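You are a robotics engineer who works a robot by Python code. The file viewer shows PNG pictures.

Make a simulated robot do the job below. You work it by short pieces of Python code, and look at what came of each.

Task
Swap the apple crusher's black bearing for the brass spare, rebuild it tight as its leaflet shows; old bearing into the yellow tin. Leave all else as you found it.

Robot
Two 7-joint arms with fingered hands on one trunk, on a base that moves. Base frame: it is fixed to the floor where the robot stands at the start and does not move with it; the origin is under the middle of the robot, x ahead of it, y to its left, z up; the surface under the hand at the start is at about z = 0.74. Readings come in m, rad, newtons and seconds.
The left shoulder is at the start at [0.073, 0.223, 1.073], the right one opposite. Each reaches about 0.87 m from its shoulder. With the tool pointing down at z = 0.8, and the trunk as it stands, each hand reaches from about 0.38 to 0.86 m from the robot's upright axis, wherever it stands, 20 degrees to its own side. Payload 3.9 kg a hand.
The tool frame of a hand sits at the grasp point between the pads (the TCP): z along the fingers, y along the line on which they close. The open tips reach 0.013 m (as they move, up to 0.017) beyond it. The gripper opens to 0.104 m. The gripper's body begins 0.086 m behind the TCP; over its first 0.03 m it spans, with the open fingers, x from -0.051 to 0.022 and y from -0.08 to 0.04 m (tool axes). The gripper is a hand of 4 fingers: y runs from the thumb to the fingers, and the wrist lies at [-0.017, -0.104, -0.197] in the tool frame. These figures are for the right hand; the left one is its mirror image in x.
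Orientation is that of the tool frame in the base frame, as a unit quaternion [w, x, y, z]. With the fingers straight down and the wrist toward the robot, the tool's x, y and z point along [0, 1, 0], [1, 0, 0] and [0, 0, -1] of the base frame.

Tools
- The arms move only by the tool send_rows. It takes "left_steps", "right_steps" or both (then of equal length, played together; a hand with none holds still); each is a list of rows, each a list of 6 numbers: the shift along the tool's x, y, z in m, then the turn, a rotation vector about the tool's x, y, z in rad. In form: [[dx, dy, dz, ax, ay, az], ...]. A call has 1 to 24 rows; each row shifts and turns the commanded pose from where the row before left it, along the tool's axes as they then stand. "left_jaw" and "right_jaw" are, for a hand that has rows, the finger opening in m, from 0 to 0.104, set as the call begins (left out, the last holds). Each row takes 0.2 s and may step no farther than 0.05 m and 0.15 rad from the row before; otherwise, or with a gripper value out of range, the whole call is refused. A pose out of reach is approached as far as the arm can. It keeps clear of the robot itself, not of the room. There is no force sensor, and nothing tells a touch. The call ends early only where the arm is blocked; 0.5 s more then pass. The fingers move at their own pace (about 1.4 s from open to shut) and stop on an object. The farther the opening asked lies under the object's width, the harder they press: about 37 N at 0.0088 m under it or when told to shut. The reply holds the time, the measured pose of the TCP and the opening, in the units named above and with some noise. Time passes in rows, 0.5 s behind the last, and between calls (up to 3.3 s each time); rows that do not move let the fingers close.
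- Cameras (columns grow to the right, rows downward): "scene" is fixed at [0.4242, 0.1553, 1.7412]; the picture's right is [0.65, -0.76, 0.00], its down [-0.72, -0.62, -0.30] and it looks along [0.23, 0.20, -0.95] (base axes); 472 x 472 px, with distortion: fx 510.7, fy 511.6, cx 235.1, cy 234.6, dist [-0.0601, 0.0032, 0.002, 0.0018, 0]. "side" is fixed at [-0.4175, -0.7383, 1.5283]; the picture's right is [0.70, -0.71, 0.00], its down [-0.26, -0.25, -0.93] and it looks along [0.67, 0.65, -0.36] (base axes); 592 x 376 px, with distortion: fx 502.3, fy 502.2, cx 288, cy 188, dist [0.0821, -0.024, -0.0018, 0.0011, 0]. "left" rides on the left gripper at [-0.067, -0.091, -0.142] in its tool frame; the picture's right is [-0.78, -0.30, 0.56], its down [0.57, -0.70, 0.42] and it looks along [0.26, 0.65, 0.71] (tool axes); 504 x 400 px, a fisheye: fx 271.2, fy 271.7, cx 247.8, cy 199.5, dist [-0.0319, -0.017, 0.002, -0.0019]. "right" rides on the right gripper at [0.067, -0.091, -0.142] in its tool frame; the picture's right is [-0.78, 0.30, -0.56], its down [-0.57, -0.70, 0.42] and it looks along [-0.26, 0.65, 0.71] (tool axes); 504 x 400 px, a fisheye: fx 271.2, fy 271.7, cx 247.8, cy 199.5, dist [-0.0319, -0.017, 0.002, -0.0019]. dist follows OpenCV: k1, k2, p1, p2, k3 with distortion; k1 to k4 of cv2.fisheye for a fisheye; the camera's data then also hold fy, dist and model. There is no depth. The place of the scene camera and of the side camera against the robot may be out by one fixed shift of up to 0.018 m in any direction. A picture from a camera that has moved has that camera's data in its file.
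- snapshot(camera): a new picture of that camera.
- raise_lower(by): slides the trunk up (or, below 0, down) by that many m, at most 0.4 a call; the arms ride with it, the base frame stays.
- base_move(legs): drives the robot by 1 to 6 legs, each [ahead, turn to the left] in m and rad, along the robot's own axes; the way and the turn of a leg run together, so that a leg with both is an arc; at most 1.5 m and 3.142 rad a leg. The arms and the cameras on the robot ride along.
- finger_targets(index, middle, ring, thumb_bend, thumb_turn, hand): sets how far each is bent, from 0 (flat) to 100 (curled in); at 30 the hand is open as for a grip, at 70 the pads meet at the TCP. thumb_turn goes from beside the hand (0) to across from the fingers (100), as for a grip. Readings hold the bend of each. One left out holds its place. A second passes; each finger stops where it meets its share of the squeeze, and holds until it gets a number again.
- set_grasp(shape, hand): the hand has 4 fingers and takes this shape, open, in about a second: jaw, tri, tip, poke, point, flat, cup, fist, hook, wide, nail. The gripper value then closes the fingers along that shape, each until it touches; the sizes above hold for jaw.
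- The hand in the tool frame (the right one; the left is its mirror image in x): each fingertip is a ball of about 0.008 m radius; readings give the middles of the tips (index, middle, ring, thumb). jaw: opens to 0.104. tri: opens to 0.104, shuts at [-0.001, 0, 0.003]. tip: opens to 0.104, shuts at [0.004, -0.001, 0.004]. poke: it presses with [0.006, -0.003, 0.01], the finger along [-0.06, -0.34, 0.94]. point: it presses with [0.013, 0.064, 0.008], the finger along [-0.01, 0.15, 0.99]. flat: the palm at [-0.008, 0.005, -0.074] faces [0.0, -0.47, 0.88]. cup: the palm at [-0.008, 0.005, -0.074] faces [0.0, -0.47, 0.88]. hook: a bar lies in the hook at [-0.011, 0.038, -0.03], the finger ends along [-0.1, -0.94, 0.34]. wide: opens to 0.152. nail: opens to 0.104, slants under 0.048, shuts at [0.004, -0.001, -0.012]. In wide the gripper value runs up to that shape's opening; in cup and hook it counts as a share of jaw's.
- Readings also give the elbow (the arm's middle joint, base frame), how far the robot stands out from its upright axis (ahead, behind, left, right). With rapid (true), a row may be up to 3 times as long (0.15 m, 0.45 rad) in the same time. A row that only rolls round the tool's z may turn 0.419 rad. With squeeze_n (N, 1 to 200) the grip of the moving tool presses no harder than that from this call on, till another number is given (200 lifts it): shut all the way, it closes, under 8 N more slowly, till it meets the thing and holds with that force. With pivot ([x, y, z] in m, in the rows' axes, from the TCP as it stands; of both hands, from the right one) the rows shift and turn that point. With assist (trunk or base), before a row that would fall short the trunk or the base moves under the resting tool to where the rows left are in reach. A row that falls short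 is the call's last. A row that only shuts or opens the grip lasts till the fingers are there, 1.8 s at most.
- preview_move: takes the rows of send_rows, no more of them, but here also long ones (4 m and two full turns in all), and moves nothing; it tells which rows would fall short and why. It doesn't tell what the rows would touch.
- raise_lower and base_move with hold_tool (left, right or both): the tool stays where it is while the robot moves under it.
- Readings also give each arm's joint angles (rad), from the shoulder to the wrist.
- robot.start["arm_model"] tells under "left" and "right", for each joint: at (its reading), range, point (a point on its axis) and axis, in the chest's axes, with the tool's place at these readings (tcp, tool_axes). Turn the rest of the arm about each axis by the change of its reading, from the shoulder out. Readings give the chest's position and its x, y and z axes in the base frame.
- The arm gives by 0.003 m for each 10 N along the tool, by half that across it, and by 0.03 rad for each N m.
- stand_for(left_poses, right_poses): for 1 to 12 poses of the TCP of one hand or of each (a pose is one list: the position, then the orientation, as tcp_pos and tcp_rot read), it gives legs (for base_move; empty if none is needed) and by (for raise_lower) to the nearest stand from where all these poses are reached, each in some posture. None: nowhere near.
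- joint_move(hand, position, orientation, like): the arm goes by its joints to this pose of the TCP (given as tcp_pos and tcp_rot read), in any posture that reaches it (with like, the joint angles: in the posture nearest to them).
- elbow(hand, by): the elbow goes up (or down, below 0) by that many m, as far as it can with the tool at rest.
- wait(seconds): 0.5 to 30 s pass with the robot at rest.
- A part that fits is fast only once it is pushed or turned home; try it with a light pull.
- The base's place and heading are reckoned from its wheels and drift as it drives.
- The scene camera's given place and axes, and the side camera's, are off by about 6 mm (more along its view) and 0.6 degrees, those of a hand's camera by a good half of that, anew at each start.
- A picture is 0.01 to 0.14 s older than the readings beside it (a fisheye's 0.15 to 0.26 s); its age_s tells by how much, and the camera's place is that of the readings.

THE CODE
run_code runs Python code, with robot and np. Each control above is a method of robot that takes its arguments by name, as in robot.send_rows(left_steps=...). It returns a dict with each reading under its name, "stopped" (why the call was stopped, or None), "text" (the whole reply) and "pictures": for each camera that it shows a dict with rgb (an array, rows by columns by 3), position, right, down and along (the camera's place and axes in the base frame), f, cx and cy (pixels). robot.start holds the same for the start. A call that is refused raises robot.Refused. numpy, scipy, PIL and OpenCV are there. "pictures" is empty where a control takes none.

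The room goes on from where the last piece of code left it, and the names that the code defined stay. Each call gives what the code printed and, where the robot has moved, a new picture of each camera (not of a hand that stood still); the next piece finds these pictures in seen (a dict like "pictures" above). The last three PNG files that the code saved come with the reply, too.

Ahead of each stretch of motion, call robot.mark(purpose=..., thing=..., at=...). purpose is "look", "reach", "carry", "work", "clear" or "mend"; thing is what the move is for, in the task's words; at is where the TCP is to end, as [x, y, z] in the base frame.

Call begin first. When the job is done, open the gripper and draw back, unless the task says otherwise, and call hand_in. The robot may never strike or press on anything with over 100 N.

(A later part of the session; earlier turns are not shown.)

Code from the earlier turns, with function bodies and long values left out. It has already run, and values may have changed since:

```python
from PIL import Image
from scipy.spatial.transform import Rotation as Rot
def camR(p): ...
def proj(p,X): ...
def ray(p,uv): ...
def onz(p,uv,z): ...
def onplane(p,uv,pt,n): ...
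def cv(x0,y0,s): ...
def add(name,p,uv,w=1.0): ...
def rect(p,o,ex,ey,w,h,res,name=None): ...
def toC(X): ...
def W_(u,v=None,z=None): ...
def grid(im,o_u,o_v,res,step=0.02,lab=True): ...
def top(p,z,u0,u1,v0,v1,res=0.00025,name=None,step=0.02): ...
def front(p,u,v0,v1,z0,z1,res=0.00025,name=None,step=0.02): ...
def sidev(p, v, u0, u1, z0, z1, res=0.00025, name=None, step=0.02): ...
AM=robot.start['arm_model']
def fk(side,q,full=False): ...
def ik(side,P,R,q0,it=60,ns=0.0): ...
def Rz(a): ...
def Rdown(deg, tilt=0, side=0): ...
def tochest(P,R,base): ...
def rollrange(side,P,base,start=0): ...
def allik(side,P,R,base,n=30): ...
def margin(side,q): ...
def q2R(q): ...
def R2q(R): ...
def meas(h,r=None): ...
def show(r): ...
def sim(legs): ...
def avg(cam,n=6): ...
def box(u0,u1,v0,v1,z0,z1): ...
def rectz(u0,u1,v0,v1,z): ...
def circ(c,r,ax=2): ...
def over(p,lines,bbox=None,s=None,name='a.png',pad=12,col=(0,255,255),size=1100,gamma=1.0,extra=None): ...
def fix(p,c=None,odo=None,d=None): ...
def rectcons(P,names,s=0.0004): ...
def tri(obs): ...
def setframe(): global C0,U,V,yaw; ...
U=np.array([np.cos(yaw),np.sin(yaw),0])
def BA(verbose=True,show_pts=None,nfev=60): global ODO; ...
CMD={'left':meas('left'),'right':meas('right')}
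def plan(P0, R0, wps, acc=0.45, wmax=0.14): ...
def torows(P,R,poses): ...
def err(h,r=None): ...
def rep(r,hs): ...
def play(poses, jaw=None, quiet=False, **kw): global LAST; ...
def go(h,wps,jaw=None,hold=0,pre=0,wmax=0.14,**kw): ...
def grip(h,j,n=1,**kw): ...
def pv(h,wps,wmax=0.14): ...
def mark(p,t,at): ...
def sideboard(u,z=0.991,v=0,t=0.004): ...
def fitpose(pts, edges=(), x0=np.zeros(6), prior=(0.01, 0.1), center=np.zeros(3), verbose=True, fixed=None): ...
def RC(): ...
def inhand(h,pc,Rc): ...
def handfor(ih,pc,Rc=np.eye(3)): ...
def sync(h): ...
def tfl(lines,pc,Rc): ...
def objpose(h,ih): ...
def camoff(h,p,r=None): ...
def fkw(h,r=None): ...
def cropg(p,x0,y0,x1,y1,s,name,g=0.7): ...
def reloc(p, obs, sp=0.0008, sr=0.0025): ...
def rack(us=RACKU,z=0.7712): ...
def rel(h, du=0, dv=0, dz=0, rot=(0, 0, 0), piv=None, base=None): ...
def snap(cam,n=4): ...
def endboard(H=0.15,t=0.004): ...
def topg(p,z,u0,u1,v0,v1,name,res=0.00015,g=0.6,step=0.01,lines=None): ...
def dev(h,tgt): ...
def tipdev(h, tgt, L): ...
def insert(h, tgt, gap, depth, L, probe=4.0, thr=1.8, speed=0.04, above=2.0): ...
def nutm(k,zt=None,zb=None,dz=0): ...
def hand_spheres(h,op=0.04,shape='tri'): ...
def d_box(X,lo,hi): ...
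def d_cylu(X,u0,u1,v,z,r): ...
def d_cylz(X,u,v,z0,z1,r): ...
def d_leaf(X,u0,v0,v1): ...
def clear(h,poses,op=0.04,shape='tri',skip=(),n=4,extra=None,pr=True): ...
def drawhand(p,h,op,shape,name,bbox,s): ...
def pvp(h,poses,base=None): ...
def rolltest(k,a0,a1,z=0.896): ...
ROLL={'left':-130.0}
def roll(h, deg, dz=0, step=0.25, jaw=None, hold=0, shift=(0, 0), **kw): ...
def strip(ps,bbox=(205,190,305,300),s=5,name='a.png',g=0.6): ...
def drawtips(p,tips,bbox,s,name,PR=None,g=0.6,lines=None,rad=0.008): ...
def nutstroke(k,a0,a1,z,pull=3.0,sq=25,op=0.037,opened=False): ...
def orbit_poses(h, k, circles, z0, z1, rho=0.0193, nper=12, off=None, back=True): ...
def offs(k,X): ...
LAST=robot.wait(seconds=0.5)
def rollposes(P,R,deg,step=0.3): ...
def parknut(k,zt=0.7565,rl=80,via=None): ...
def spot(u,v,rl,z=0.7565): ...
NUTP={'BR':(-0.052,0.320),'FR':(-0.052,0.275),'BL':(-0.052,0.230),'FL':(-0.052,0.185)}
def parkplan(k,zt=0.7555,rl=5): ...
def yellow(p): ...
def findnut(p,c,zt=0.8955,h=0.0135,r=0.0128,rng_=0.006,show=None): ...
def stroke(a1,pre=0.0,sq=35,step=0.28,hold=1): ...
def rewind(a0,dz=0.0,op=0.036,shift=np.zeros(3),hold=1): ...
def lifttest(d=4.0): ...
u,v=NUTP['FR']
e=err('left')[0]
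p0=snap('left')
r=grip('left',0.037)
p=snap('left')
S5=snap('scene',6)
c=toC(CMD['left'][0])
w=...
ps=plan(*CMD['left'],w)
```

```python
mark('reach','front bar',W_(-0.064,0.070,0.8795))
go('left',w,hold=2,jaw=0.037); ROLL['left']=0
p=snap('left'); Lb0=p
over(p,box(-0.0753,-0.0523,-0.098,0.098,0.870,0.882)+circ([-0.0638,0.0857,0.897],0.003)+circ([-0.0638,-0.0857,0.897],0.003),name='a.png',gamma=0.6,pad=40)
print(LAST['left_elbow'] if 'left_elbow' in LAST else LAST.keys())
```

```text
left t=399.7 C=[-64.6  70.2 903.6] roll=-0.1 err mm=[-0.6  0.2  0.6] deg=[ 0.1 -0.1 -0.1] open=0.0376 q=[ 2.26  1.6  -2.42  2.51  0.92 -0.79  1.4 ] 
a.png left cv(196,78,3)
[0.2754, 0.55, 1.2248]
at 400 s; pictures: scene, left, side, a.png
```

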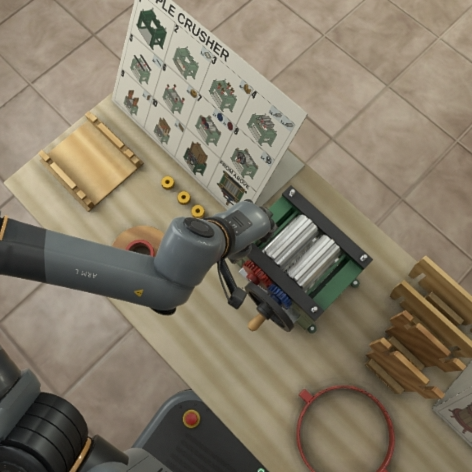

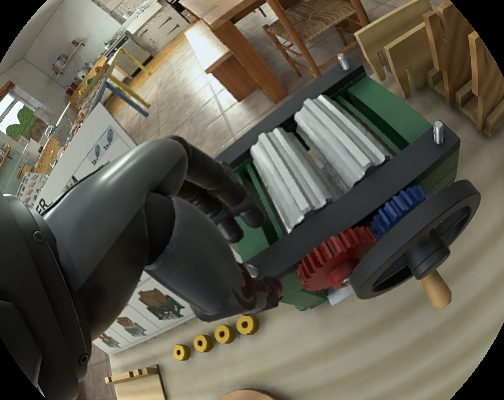

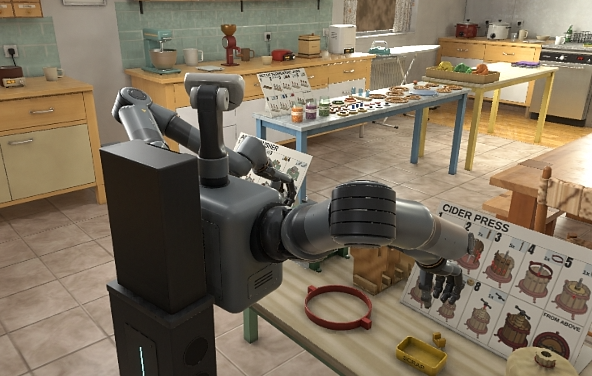

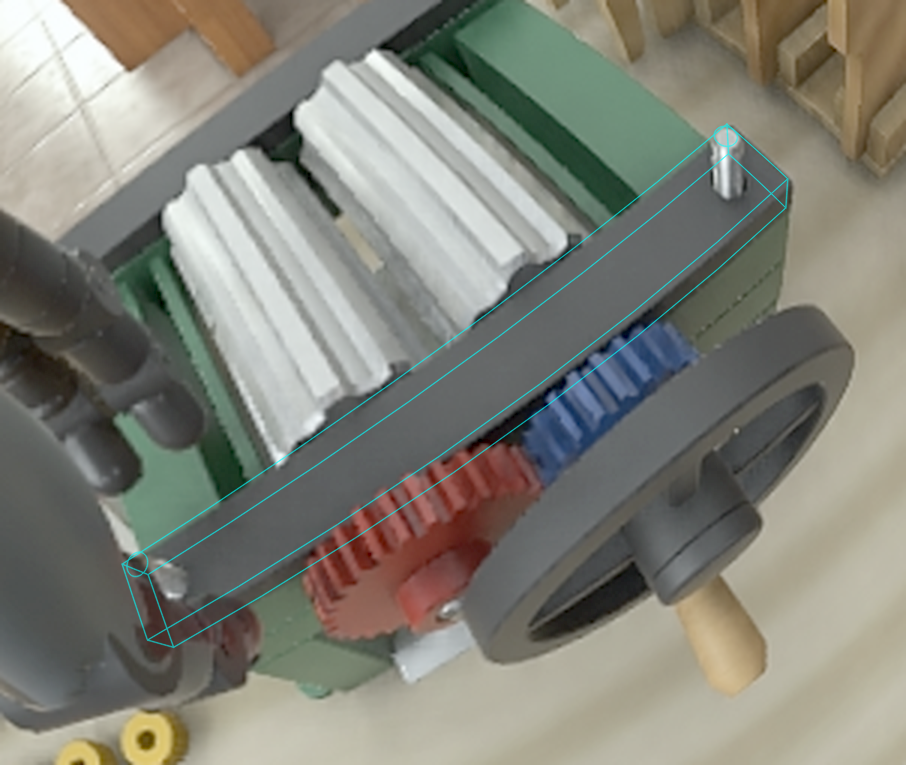

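```python
w=[(W_(-0.0636,0.0705,0.8797),Rdown(0),0.04)]
r=pv('left',w)
go('left',w,hold=1)
p1=snap('left')
r=grip('left',0.0,squeeze_n=200); print(r['left_fingertips'])
p2=snap('left')
mark('carry','front bar',W_(-0.108,0.335,0.757))
go('left',[(*rel('left',dz=6),0.015)],hold=2); print(LAST['left_fingertips'])
p3=snap('left')
strip([p1,p2,p3],bbox=(200,90,490,330),s=2,name='a.png')
strip([p2,p3],bbox=(410,105,480,185),s=8,name='b.png')
strip([p1,p2,p3],bbox=(205,200,305,310),s=5,name='c.png')
```

```text
4 rows: every row is in reach
left fingertips at the last pose, as now bent (base frame): [[0.639, 0.283, 0.876], [0.641, 0.303, 0.876], [0.609, 0.325, 0.934], [0.586, 0.297, 0.877]]
left t=400.9 C=[-62.4  70.6 879.3] roll=-0.1 err mm=[ 1.2  0.1 -0.4] deg=[ 0.1 -0.1 -0.1] open=0.0376 q=[ 2.05  1.6  -2.28  2.5   0.82 -0.8   1.43] 
left t=402.6 C=[-62.4  70.4 879.4] roll=-0.1 err mm=[ 1.2 -0.1 -0.3] deg=[ 0.2 -0.2 -0.1] open=0.0155 q=[ 2.05  1.6  -2.28  2.5   0.82 -0.8   1.43] 
[[-0.0082, 0.0149, 0.0041], [0.0117, 0.0153, 0.0041], [0.03, -0.0066, -0.0604], [-0.0005, -0.0194, 0.0017]]
left t=403.6 C=[-61.6  71.6 884.3] roll=-0.1 err mm=[ 2.   1.1 -1.4] deg=[ 0.1 -0.1 -0.1] open=0.0151 q=[ 2.03  1.61 -2.23  2.5   0.85 -0.82  1.4 ] 
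[[-0.0082, 0.0149, 0.0041], [0.0117, 0.0153, 0.0041], [0.0302, -0.005, -0.0645], [0.0014, -0.019, 0.0016]]
at 404 s; pictures: scene, left, side, a.png, b.png, c.png
```

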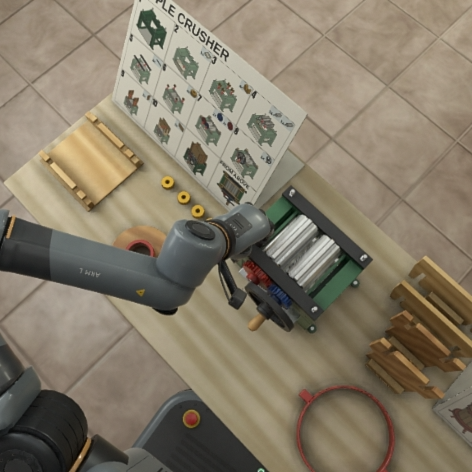

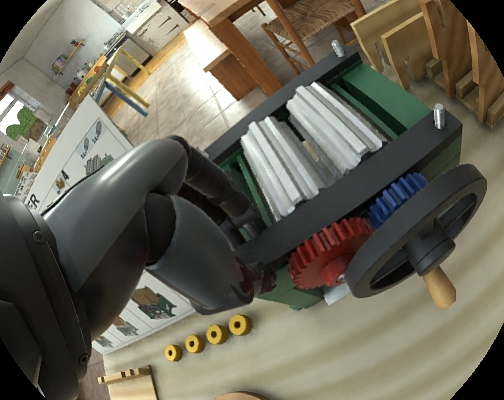

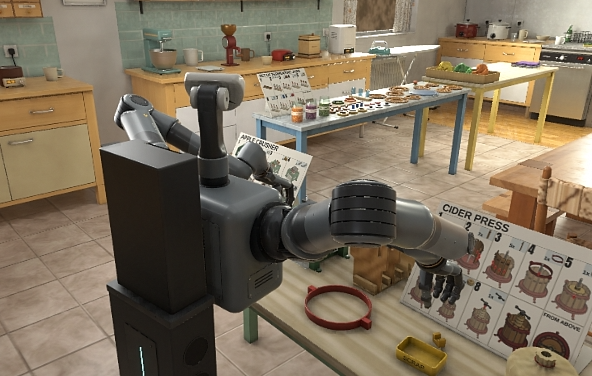

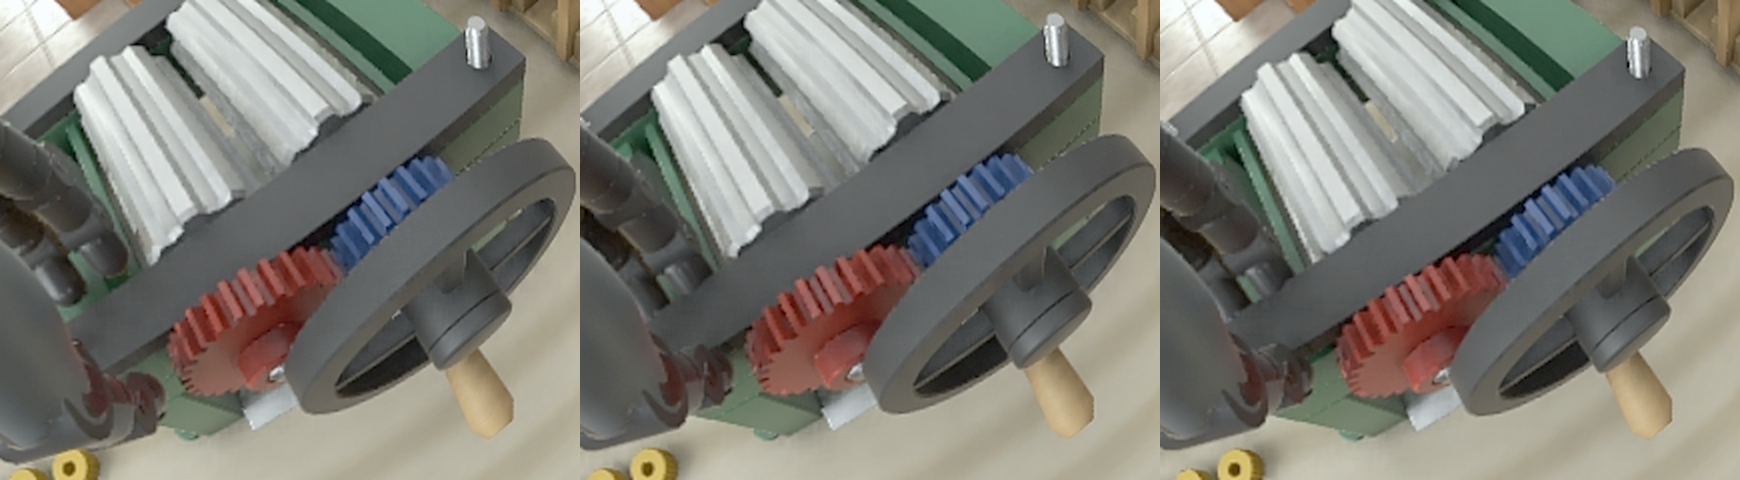

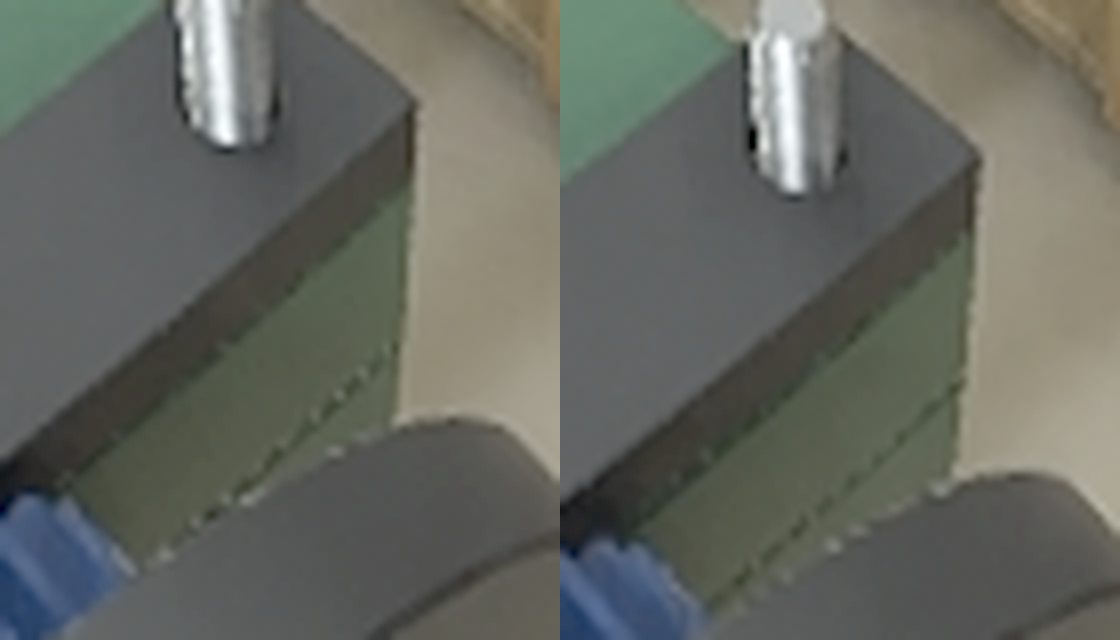

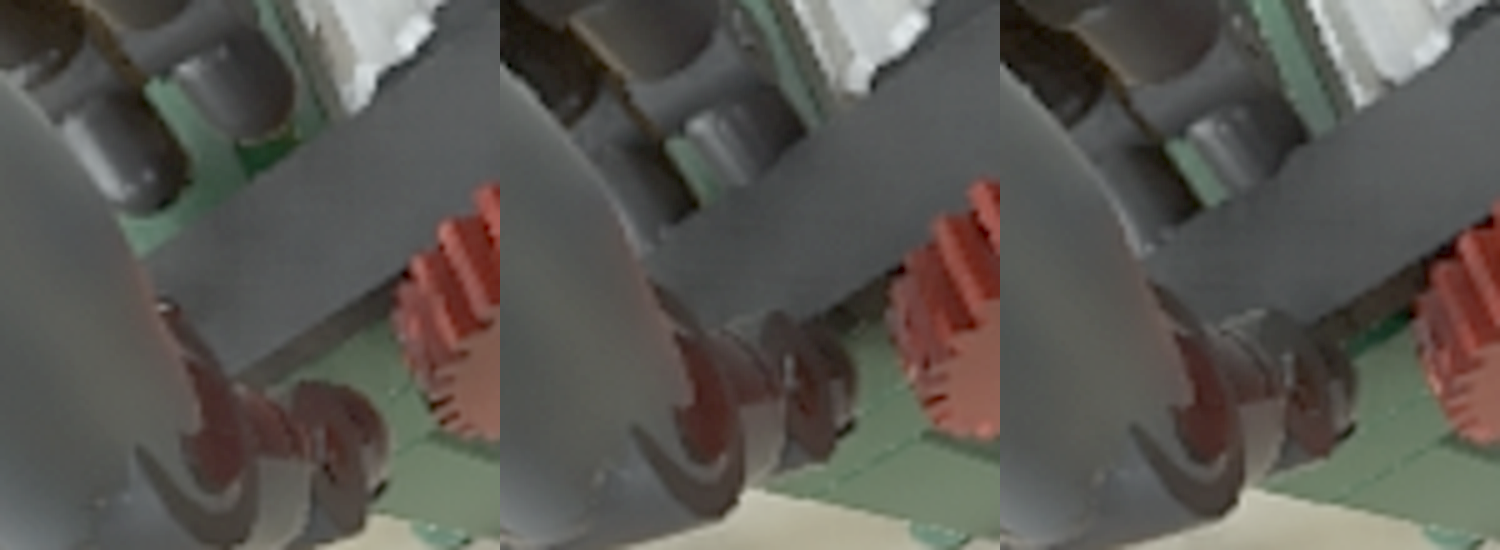

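```python
go('left',[(*rel('left',rot=(-3.5,0,0),du=-1.0),0.01)],hold=2,wmax=0.02); print(LAST['left_fingertips'])
p4=snap('left')
strip([p3,p4],bbox=(200,90,490,330),s=3,name='a.png')
strip([p3,p4],bbox=(410,95,490,195),s=7,name='b.png')
```

```text
left t=404.9 C=[-63.5  72.  886.1] roll=0.0 err mm=[1.1 1.5 0.4] deg=[ 0.1 -0.1  0. ] open=0.0148 q=[ 2.01  1.66 -2.23  2.5   0.87 -0.76  1.39] 
[[-0.0082, 0.0149, 0.0041], [0.0117, 0.0153, 0.0041], [0.0302, -0.005, -0.0645], [-0.0009, -0.019, 0.0017]]
at 405 s; pictures: scene, left, side, a.png, b.png
```

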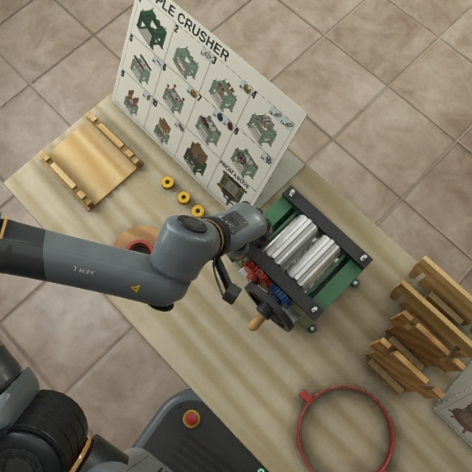

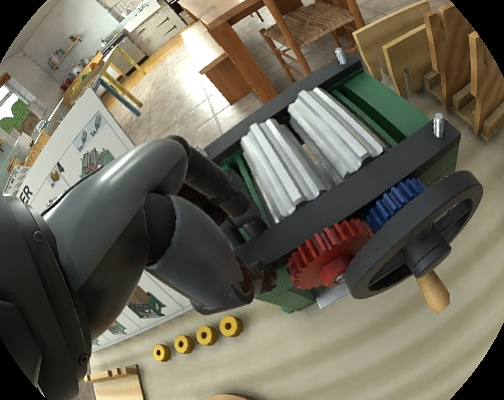

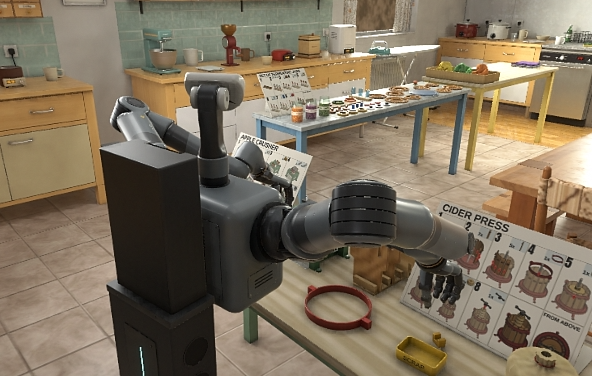

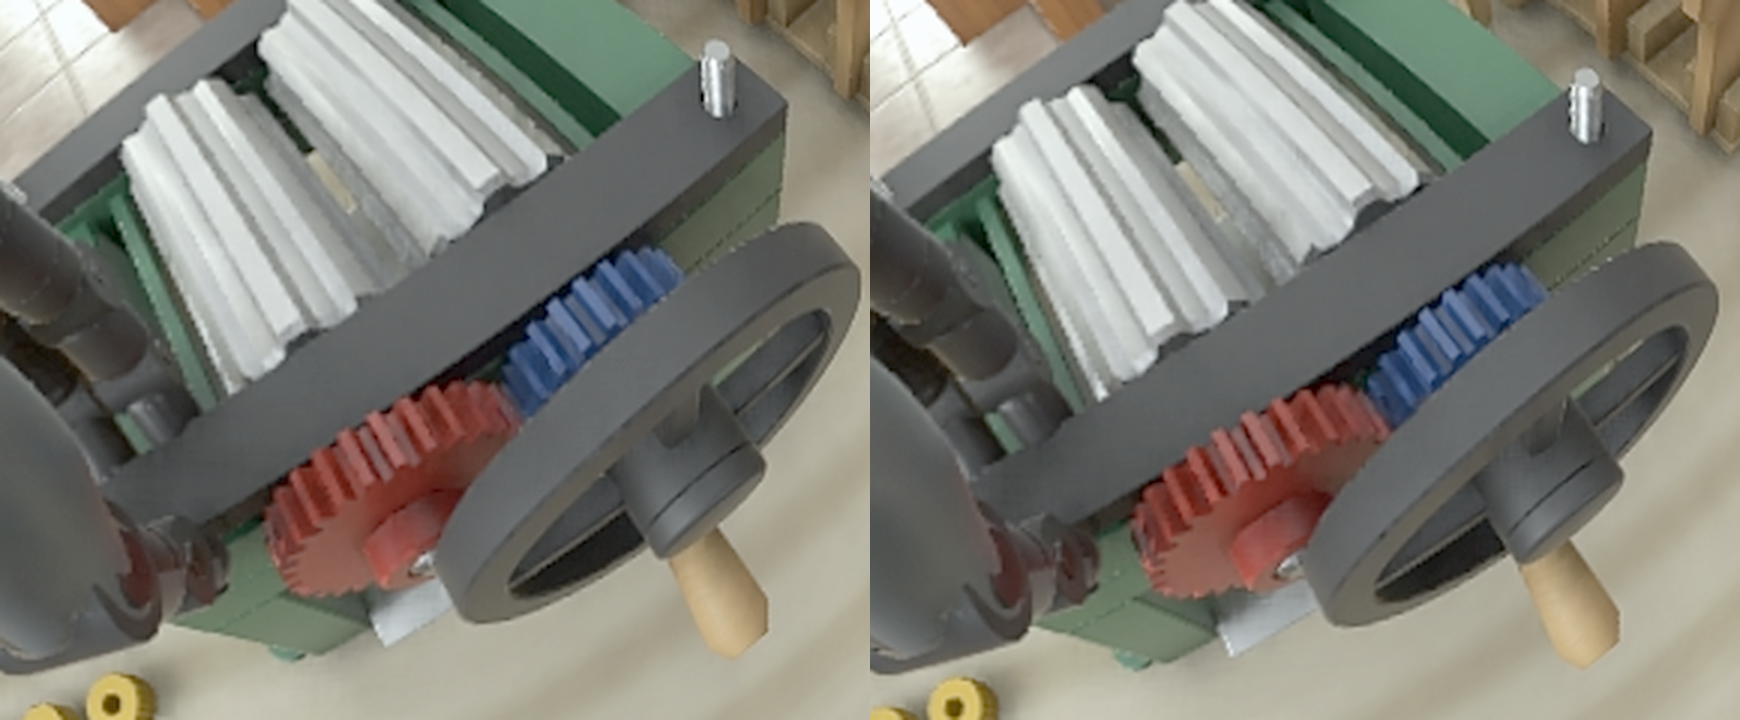

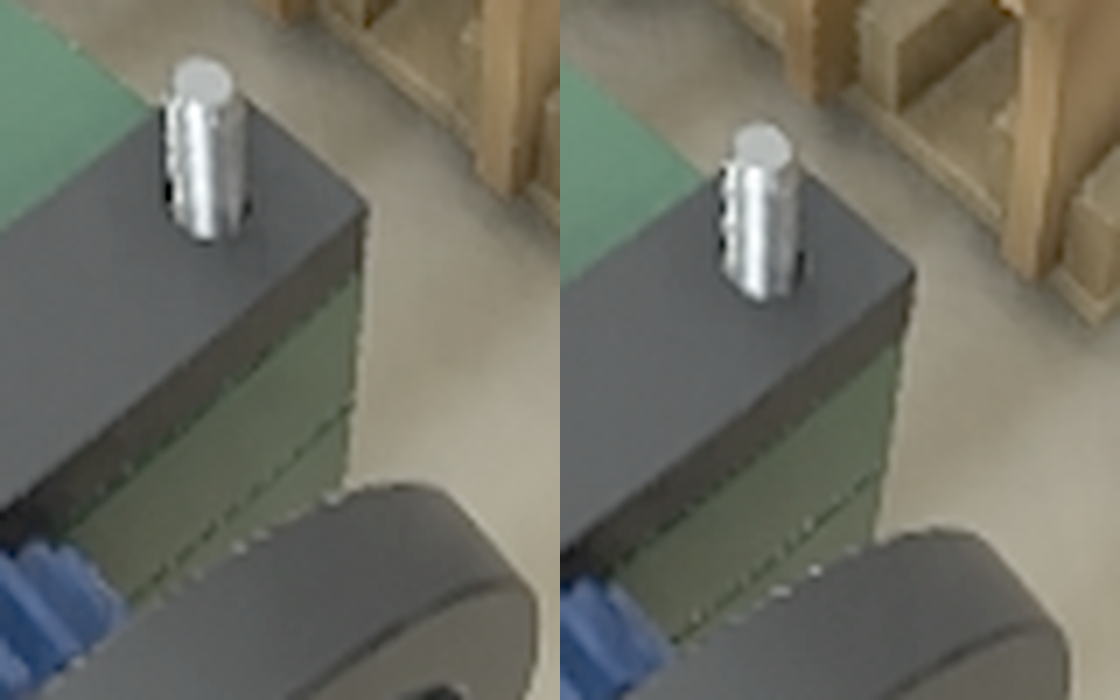

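```python
top(S5,0.746,-0.36,0.30,-0.45,0.62,res=0.0009,name='a.png',step=0.05)
print(LAST['text'][:1500])
```

```text
time_s: 404.9
left_tcp_pos: [0.6127, 0.2958, 0.8861]
left_tcp_rot: [0.021, 0.735, 0.677, -0.021]
left_opening: 0.0148
left_shape: tri
left_bend: [64.0, 65.0, 100.0, 61.0, 100.0]
left_fingertips: [[-0.0082, 0.0149, 0.0041], [0.0117, 0.0153, 0.0041], [0.0302, -0.005, -0.0645], [-0.0009, -0.019, 0.0017]]
left_joint angles: [2.012, 1.658, -2.232, 2.503, 0.869, -0.759, 1.386]
left_elbow: [0.2726, 0.5622, 1.1999]
right_tcp_pos: [0.5256, -0.2911, 0.8677]
right_tcp_rot: [-0.001, 0.735, 0.678, 0.001]
right_opening: 0.0316
right_shape: jaw
right_bend: [59.0, 58.0, 59.0, 58.0, 100.0]
right_fingertips: [[0.0094, 0.0227, 0.0043], [-0.011, 0.022, 0.004], [-0.031, 0.0232, 0.0008], [0.0002, -0.0246, 0.0037]]
right_joint angles: [1.03, 2.548, -1.491, 2.391, -1.484, 0.436, -2.803]
right_elbow: [0.1275, -0.3561, 1.233]
left joints allow a turn about the tool's z of: [0.524, -2.618]
trunk travel left (down, up): [-0.525, 0.415]
robot x, y, heading: [0.142, 0.0747, 0.083]
stands out: [0.549, 0.243, 0.552, 0.515]
chest position: [0.1389, 0.0749, 1.0717]
chest axes: [[0.9967, 0.0808, -0.0005], [-0.0808, 0.9967, 0.0001], [0.0005, 0.0, 1.0]]
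at 405 s; pictures: a.png
```

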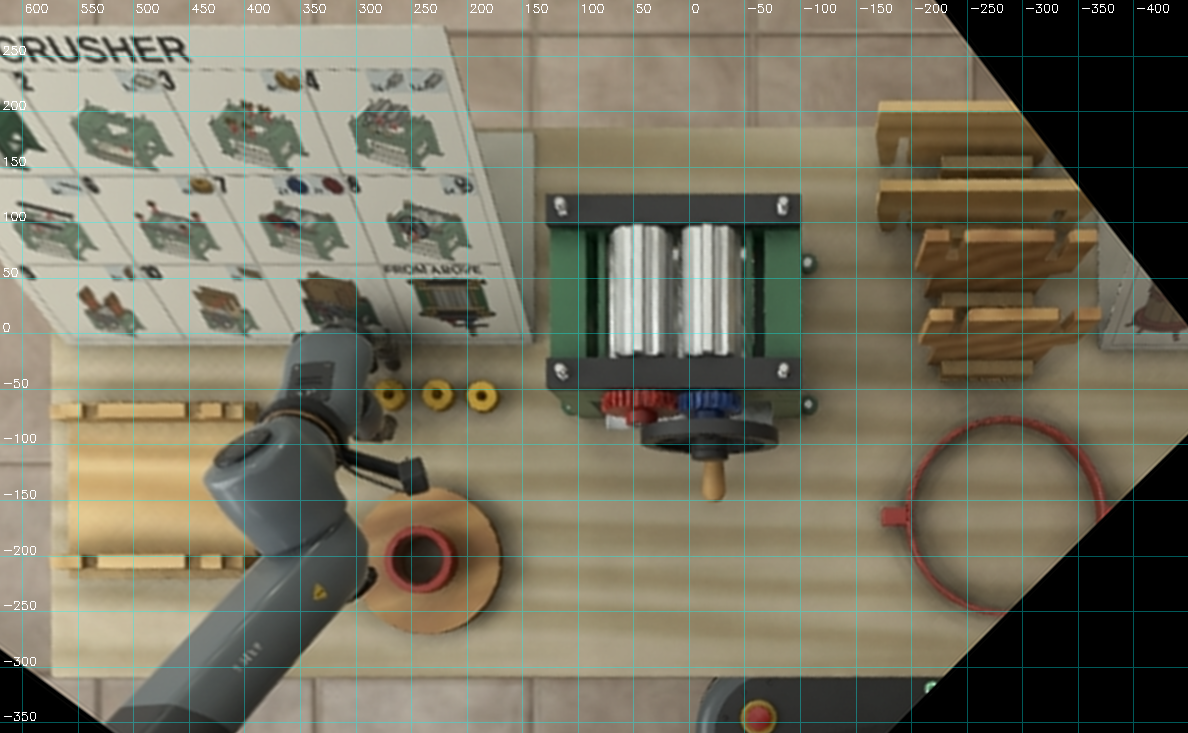

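```python
def q_(R): 
    q=Rot.from_matrix(R).as_quat(); return [q[3],q[0],q[1],q[2]]
def PL(P,R): return [float(x) for x in P]+[float(x) for x in q_(R)]
def Rtilt(roll,t): return Rot.from_rotvec(U*np.radians(t)).as_matrix()@Rdown(roll)
for up in (-0.21,-0.25):
    L=[PL(W_(up,0.07,0.757),Rtilt(0,-5)),PL(W_(-0.064,0.07,0.88),Rtilt(0,-5)),PL(W_(0.064,0.07,0.88),Rtilt(0,-5)),PL(W_(up,0.07,0.95),Rtilt(0,-5))]
    Rr=[PL(W_(up,-0.07,0.757),Rtilt(0,20)),PL(W_(-0.064,-0.07,0.88),Rtilt(0,20)),PL(W_(0.064,-0.07,0.88),Rtilt(0,20)),PL(W_(up,-0.07,0.95),Rtilt(0,20))]
    r=robot.stand_for(left_poses=L,right_poses=Rr); print(up,r['text'][:500])
L=[PL(W_(-0.108,0.33,0.757),Rtilt(0,-5)),PL(W_(-0.108,0.33,0.95),Rtilt(0,-5))]
Rr=[PL(W_(-0.108,0.19,0.757),Rtilt(0,20)),PL(W_(-0.108,0.19,0.95),Rtilt(0,20)),PL(W_(-0.064,-0.07,0.88),Rtilt(0,20)),PL(W_(0.064,-0.07,0.88),Rtilt(0,20))]
r=robot.stand_for(left_poses=L,right_poses=Rr); print(r['text'][:500])
```

```text
-0.21 legs: [[0.0, -1.571], [0.075, 0.0], [0.0, 1.571]]
by: 0.0
-0.25 legs: [[-0.075, 0.0]]
by: 0.0
legs: [[0.0, 0.262]]
by: 0.0
at 405 s; pictures: scene, side
```

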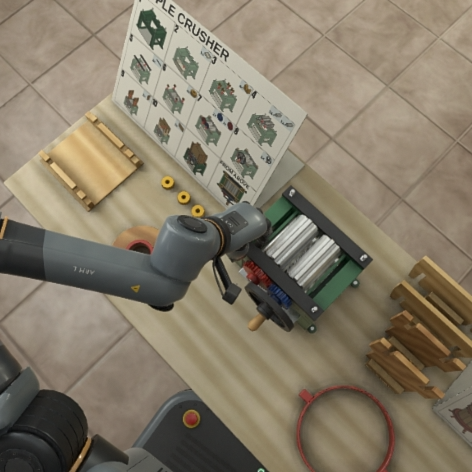

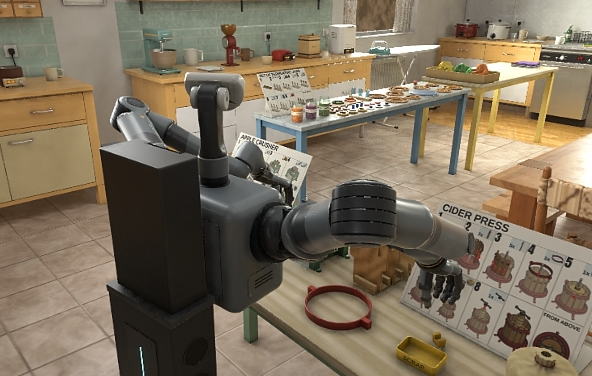

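```python
def tochest(P,R,dz=0,dx=0):
    c=np.array(LAST['chest position'])+[0,0,dz]; A=np.array(LAST['chest axes']); c=c+A[0]*dx
    return A@(P-c),A@R
def track(h,poses,dz=0,dx=0,q0=None,ns=0.05):
    q=np.array(LAST[h+'_joint angles'] if q0 is None else q0); out=[]
    for P,R in poses:
        q,e=ik(h,*tochest(P,R,dz,dx),q,it=80,ns=ns); rg=np.array(AM[h]['range']); m=np.minimum(q-rg[:,0],rg[:,1]-q)
        out.append((q.copy(),e,m.min(),m.argmin()))
    return out
def show(o): 
    for q,e,m,j in o: print('    ',q.round(2),'e=%.4f'%e,'margin %.2f j%d'%(m,j+1))
for dz in (0,0.1,0.15,0.2,0.25):
  print('dz',dz)
  for h,s,t in (('left',1,-5),('right',-1,20)):
    ps=[(W_(0.064,s*0.07,0.88),Rtilt(0,t)),(W_(-0.064,s*0.07,0.88),Rtilt(0,t)),(W_(-0.064,s*0.07,0.945),Rtilt(0,t)),(W_(-0.2,s*0.07-0.03,0.93),Rtilt(0,t)),(W_(-0.2,s*0.07-0.03,0.757),Rtilt(0,t))]
    print('  ',h); show(track(h,ps,dz))
```

```text
dz 0
   left
     [ 1.89  1.28 -2.07  2.04  1.12 -0.61  1.28] e=0.0000 margin 0.48 j4
     [ 2.23  1.61 -2.5   2.48  0.83 -0.66  1.46] e=0.0001 margin 0.03 j4
     [ 2.52  1.64 -2.54  2.48  1.2  -0.73  1.23] e=0.0037 margin 0.03 j3
     [ 2.68  1.65 -2.54  2.48  1.69 -0.87  0.94] e=0.1173 margin 0.03 j3
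     [ 1.55  1.58 -2.54  2.48 -0.33 -0.68  2.12] e=0.0422 margin 0.03 j3
   right
     [ 1.28  0.85 -1.09  1.72 -2.2   1.19 -1.67] e=0.0000 margin 0.66 j5
     [ 1.32  0.89 -1.14  2.13 -2.26  1.39 -1.33] e=0.0000 margin 0.39 j4
     [ 1.46  0.94 -1.08  2.11 -2.08  1.43 -1.37] e=0.0000 margin 0.41 j4
     [ 1.57  0.88 -1.12  2.47 -2.03  1.63 -0.95] e=0.0000 margin 0.04 j4
     [ 1.41  0.69 -1.63  2.39 -2.6   1.5  -0.73] e=0.0000 margin 0.13 j4
dz 0.1
   left
     [ 1.66  1.17 -2.1   1.93  0.74 -0.51  1.56] e=0.0000 margin 0.47 j3
     [ 1.5   1.53 -2.05  2.37  0.42 -0.68  1.64] e=0.0000 margin 0.14 j4
     [ 1.63  1.64 -1.97  2.47  0.72 -0.74  1.44] e=0.0000 margin 0.04 j4
     [ 1.67  1.74 -2.54  2.48 -0.24 -0.47  2.01] e=0.0930 margin 0.03 j3
     [ 1.19  1.39 -2.32  2.36 -0.4  -0.86  2.18] e=0.0000 margin 0.15 j4
   right
     [ 1.16  0.78 -1.2   1.67 -2.38  1.05 -1.59] e=0.0000 margin 0.49 j5
     [ 1.16  0.82 -1.27  2.07 -2.51  1.29 -1.26] e=0.0000 margin 0.35 j5
     [ 1.3   0.87 -1.22  2.12 -2.34  1.34 -1.28] e=0.0000 margin 0.40 j4
     [ 1.35  0.78 -1.34  2.48 -2.43  1.62 -0.91] e=0.0000 margin 0.04 j4
     [ 1.35  0.51 -1.89  2.18 -2.81  1.4  -0.56] e=0.0000 margin 0.05 j5
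dz 0.15
   left
     [ 1.53  1.11 -2.09  1.84  0.57 -0.48  1.68] e=0.0000 margin 0.48 j3
     [ 1.34  1.44 -2.02  2.26  0.24 -0.65  1.76] e=0.0000 margin 0.25 j4
     [ 1.47  1.56 -1.97  2.4   0.5  -0.71  1.57] e=0.0000 margin 0.11 j4
     [ 1.58  1.64 -2.54  2.48 -0.31 -0.61  2.09] e=0.0586 margin 0.03 j3
     [ 1.07  1.26 -2.27  2.2  -0.46 -0.86  2.27] e=0.0000 margin 0.29 j3
   right
     [ 1.11  0.73 -1.25  1.6  -2.46  0.98 -1.55] e=0.0000 margin 0.40 j5
     [ 1.09  0.77 -1.33  2.01 -2.63  1.24 -1.24] e=0.0000 margin 0.23 j5
     [ 1.22  0.83 -1.28  2.09 -2.46  1.29 -1.25] e=0.0000 margin 0.40 j5
     [ 1.23  0.75 -1.44  2.44 -2.61  1.59 -0.91] e=0.0000 margin 0.08 j4
     [ 1.45  0.3  -2.08  2.02 -2.81  1.32 -0.33] e=0.0000 margin 0.06 j5
dz 0.2
   left
     [ 1.4   1.03 -2.06  1.72  0.42 -0.45  1.78] e=0.0000 margin 0.51 j3
     [ 1.19  1.34 -1.97  2.14  0.09 -0.64  1.85] e=0.0000 margin 0.38 j4
     [ 1.3   1.47 -1.94  2.3   0.31 -0.68  1.68] e=0.0000 margin 0.21 j4
     [ 1.5   1.52 -2.54  2.48 -0.34 -0.76  2.16] e=0.0223 margin 0.03 j3
     [ 0.96  1.14 -2.23  2.02 -0.51 -0.84  2.35] e=0.0001 margin 0.34 j3
   right
     [ 1.06  0.67 -1.3   1.52 -2.54  0.9  -1.52] e=0.0000 margin 0.32 j5
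     [ 1.02  0.72 -1.39  1.93 -2.75  1.17 -1.21] e=0.0000 margin 0.12 j5
     [ 1.15  0.79 -1.35  2.03 -2.59  1.24 -1.22] e=0.0000 margin 0.28 j5
     [ 1.13  0.71 -1.54  2.37 -2.78  1.54 -0.91] e=0.0000 margin 0.08 j5
     [ 1.43  0.14 -2.21  1.86 -2.82  1.26 -0.19] e=0.0000 margin 0.04 j5
dz 0.25
   left
     [ 1.27  0.95 -2.03  1.58  0.29 -0.41  1.86] e=0.0000 margin 0.54 j3
     [ 1.05  1.24 -1.92  1.99 -0.02 -0.61  1.92] e=0.0000 margin 0.52 j4
     [ 1.15  1.38 -1.9   2.18  0.16 -0.66  1.77] e=0.0000 margin 0.33 j4
     [ 0.82  1.52 -1.91  2.46 -0.28 -0.85  1.91] e=0.0000 margin 0.06 j4
     [ 0.53  1.1  -1.81  1.84 -0.56 -0.73  2.14] e=0.0000 margin 0.67 j4
   right
     [ 1.01  0.6  -1.34  1.4  -2.62  0.82 -1.48] e=0.0000 margin 0.24 j5
     [ 1.02  0.65 -1.51  1.82 -2.82  1.09 -1.12] e=0.0000 margin 0.04 j5
     [ 1.15  0.73 -1.48  1.95 -2.68  1.16 -1.12] e=0.0000 margin 0.19 j5
     [ 1.33  0.57 -1.81  2.24 -2.79  1.44 -0.64] e=0.0000 margin 0.07 j5
     [ 1.37 -0.01 -2.33  1.67 -2.83  1.19 -0.09] e=0.0000 margin 0.04 j5
at 405 s; pictures: none, as the robot has not moved
```

```python
print(AM['right']['at'])
qr=np.array(LAST['right_joint angles']); qs=qr.copy(); qs[4]+=np.pi; qs[5]*=-1; qs[6]+=np.pi
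print(np.round(fk('right',qr)[0]-fk('right',qs)[0],4))
VC=-0.027
for dz in (0.18,0.22,0.26):
  print('dz',dz)
  for h,s,t,q0 in (('left',1,-5,None),('right',-1,17,[1.2,0.9,-1.3,2.1,0.8,-1.2,1.7])):
    ps=[(W_(0.064,s*0.07,0.88),Rtilt(0,t)),(W_(-0.064,s*0.07,0.88),Rtilt(0,t)),(W_(-0.064,s*0.07,0.945),Rtilt(0,t)),(W_(-0.15,s*0.07+VC,0.945),Rtilt(0,t)),(W_(-0.2,s*0.07+VC,0.88),Rtilt(0,t)),(W_(-0.2,s*0.07+VC,0.757),Rtilt(0,t)),(W_(-0.25,s*0.07+VC,0.87),Rtilt(0,t)),(W_(-0.25,s*0.07+VC,0.757),Rtilt(0,t))]
    if h=='right': ps+=[(W_(-0.087,-0.538,0.77),Rdown(20)),(W_(-0.17,-0.535,0.80),Rdown(20))]
    print('  ',h); show(track(h,ps,dz,q0=q0))
```

```text
[1.5584, 0.81455, -1.13691, 1.53851, -1.99997, 1.41494, -2.08235]
[-0.0136  0.1199 -0.0243]
dz 0.18
   left
     [ 1.45  1.06 -2.07  1.77  0.48 -0.46  1.74] e=0.0000 margin 0.49 j3
     [ 1.25  1.38 -1.99  2.19  0.15 -0.64  1.82] e=0.0000 margin 0.32 j4
     [ 1.37  1.51 -1.95  2.34  0.38 -0.69  1.64] e=0.0000 margin 0.17 j4
     [ 1.74  1.5  -2.54  2.48 -0.04 -0.69  2.03] e=0.0183 margin 0.03 j3
     [ 1.4   1.49 -2.47  2.48 -0.34 -0.83  2.14] e=0.0001 margin 0.03 j4
     [ 0.97  1.21 -2.21  2.09 -0.5  -0.84  2.3 ] e=0.0000 margin 0.35 j3
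     [ 1.28  1.53 -2.54  2.48 -0.58 -0.87  2.22] e=0.0096 margin 0.03 j3
     [ 0.9   1.25 -2.26  2.15 -0.63 -0.91  2.33] e=0.0001 margin 0.31 j3
   right
     [ 0.99  0.67 -1.45  1.73  0.37 -1.04  1.89] e=0.0000 margin 0.79 j4
     [ 0.84  0.69 -1.5   2.06  0.15 -1.31  2.03] e=0.0000 margin 0.45 j4
     [ 0.89  0.73 -1.39  2.2   0.27 -1.44  1.97] e=0.0000 margin 0.32 j4
     [ 0.77  0.75 -1.49  2.42  0.08 -1.61  2.04] e=0.0000 margin 0.10 j4
     [ 0.61  0.67 -1.65  2.31 -0.18 -1.59  2.09] e=0.0000 margin 0.20 j4
     [ 0.47  0.6  -1.7   1.93 -0.35 -1.31  2.19] e=0.0000 margin 0.58 j4
     [ 0.39  0.59 -1.66  2.29 -0.38 -1.64  2.01] e=0.0000 margin 0.22 j4
     [ 0.29  0.56 -1.67  1.95 -0.5  -1.35  2.12] e=0.0000 margin 0.57 j4
     [-0.15  1.61 -0.81  1.73 -1.56 -0.02  2.97] e=0.0039 margin 0.03 j7
     [-0.37  1.87 -0.83  1.97 -1.46 -0.3   2.95] e=0.0001 margin 0.05 j7
dz 0.22
   left
     [ 1.35  1.   -2.05  1.67  0.37 -0.43  1.82] e=0.0000 margin 0.52 j3
     [ 1.13  1.3  -1.95  2.08  0.04 -0.63  1.88] e=0.0000 margin 0.43 j4
     [ 1.24  1.44 -1.92  2.26  0.25 -0.67  1.72] e=0.0000 margin 0.26 j4
     [ 1.21  1.54 -2.07  2.48 -0.03 -0.8   1.87] e=0.0001 margin 0.03 j4
     [ 0.9   1.47 -2.02  2.39 -0.35 -0.83  2.  ] e=0.0000 margin 0.13 j4
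     [ 0.64  1.17 -1.9   1.96 -0.52 -0.77  2.16] e=0.0000 margin 0.56 j4
     [ 0.63  1.52 -1.9   2.42 -0.52 -0.86  2.  ] e=0.0000 margin 0.09 j4
     [ 0.45  1.23 -1.81  2.01 -0.65 -0.8   2.14] e=0.0000 margin 0.50 j4
   right
     [ 0.94  0.62 -1.48  1.62  0.29 -0.98  1.91] e=0.0000 margin 0.89 j4
     [ 0.77  0.65 -1.52  1.95  0.06 -1.25  2.04] e=0.0000 margin 0.56 j4
     [ 0.81  0.69 -1.42  2.11  0.17 -1.37  1.97] e=0.0000 margin 0.40 j4
     [ 0.67  0.73 -1.52  2.32 -0.03 -1.53  2.02] e=0.0000 margin 0.19 j4
     [ 0.51  0.65 -1.64  2.19 -0.26 -1.49  2.08] e=0.0000 margin 0.32 j4
     [ 0.38  0.56 -1.66  1.78 -0.42 -1.21  2.19] e=0.0000 margin 0.73 j4
     [ 0.3   0.59 -1.64  2.17 -0.45 -1.52  2.  ] e=0.0000 margin 0.34 j4
     [ 0.22  0.53 -1.64  1.8  -0.56 -1.24  2.14] e=0.0000 margin 0.72 j4
     [ 0.07  1.53 -1.09  1.62 -1.56 -0.09  2.97] e=0.0054 margin 0.03 j7
     [-0.17  1.72 -1.06  1.86 -1.47 -0.29  2.89] e=0.0001 margin 0.12 j7
dz 0.26
   left
     [ 1.25  0.93 -2.02  1.55  0.27 -0.4   1.88] e=0.0000 margin 0.55 j3
     [ 1.02  1.22 -1.91  1.96 -0.05 -0.61  1.93] e=0.0000 margin 0.55 j4
     [ 1.12  1.36 -1.89  2.16  0.13 -0.65  1.78] e=0.0000 margin 0.36 j4
     [ 0.93  1.46 -1.86  2.38 -0.1  -0.81  1.85] e=0.0000 margin 0.13 j4
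     [ 0.67  1.38 -1.83  2.26 -0.39 -0.81  1.97] e=0.0000 margin 0.25 j4
     [ 0.47  1.09 -1.74  1.8  -0.57 -0.7   2.12] e=0.0000 margin 0.72 j4
     [ 0.43  1.42 -1.74  2.29 -0.55 -0.83  1.98] e=0.0000 margin 0.23 j4
     [ 0.3   1.14 -1.66  1.85 -0.7  -0.72  2.12] e=0.0000 margin 0.66 j4
   right
     [ 0.89  0.56 -1.5   1.5   0.23 -0.91  1.93] e=0.0000 margin 0.96 j2
     [ 0.71  0.6  -1.53  1.84 -0.01 -1.17  2.05] e=0.0000 margin 0.68 j4
     [ 0.74  0.65 -1.44  2.01  0.08 -1.3   1.96] e=0.0000 margin 0.50 j4
     [ 0.58  0.7  -1.52  2.21 -0.12 -1.45  2.01] e=0.0000 margin 0.30 j4
     [ 0.42  0.63 -1.62  2.07 -0.33 -1.39  2.07] e=0.0000 margin 0.44 j4
     [ 0.32  0.5  -1.63  1.62 -0.48 -1.1   2.21] e=0.0000 margin 0.79 j7
     [ 0.23  0.58 -1.61  2.05 -0.51 -1.4   2.01] e=0.0000 margin 0.47 j4
     [ 0.16  0.48 -1.6   1.64 -0.62 -1.14  2.18] e=0.0000 margin 0.82 j7
     [ 0.18  1.42 -1.25  1.5  -1.57 -0.15  2.97] e=0.0087 margin 0.03 j7
     [-0.03  1.6  -1.21  1.73 -1.51 -0.31  2.89] e=0.0001 margin 0.11 j7
at 405 s; pictures: none, as the robot has not moved
```

```python
R11=snap('right',8)
Image.fromarray(R11['rgb']).resize((1008,800),Image.LANCZOS).save('a.png')
top(R11,0.770,-0.26,-0.04,-0.66,-0.44,res=0.00025,name='b.png',step=0.02)
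uv=proj(fix(R11),W_(-0.087,-0.538,0.758))[0]; print(uv)
m=cropg(R11,int(uv[0])-30,int(uv[1])-30,int(uv[0])+30,int(uv[1])+30,14,'c.png',0.7)
```

```text
[203.43   281.6066]
at 405 s; pictures: a.png, b.png, c.png
```

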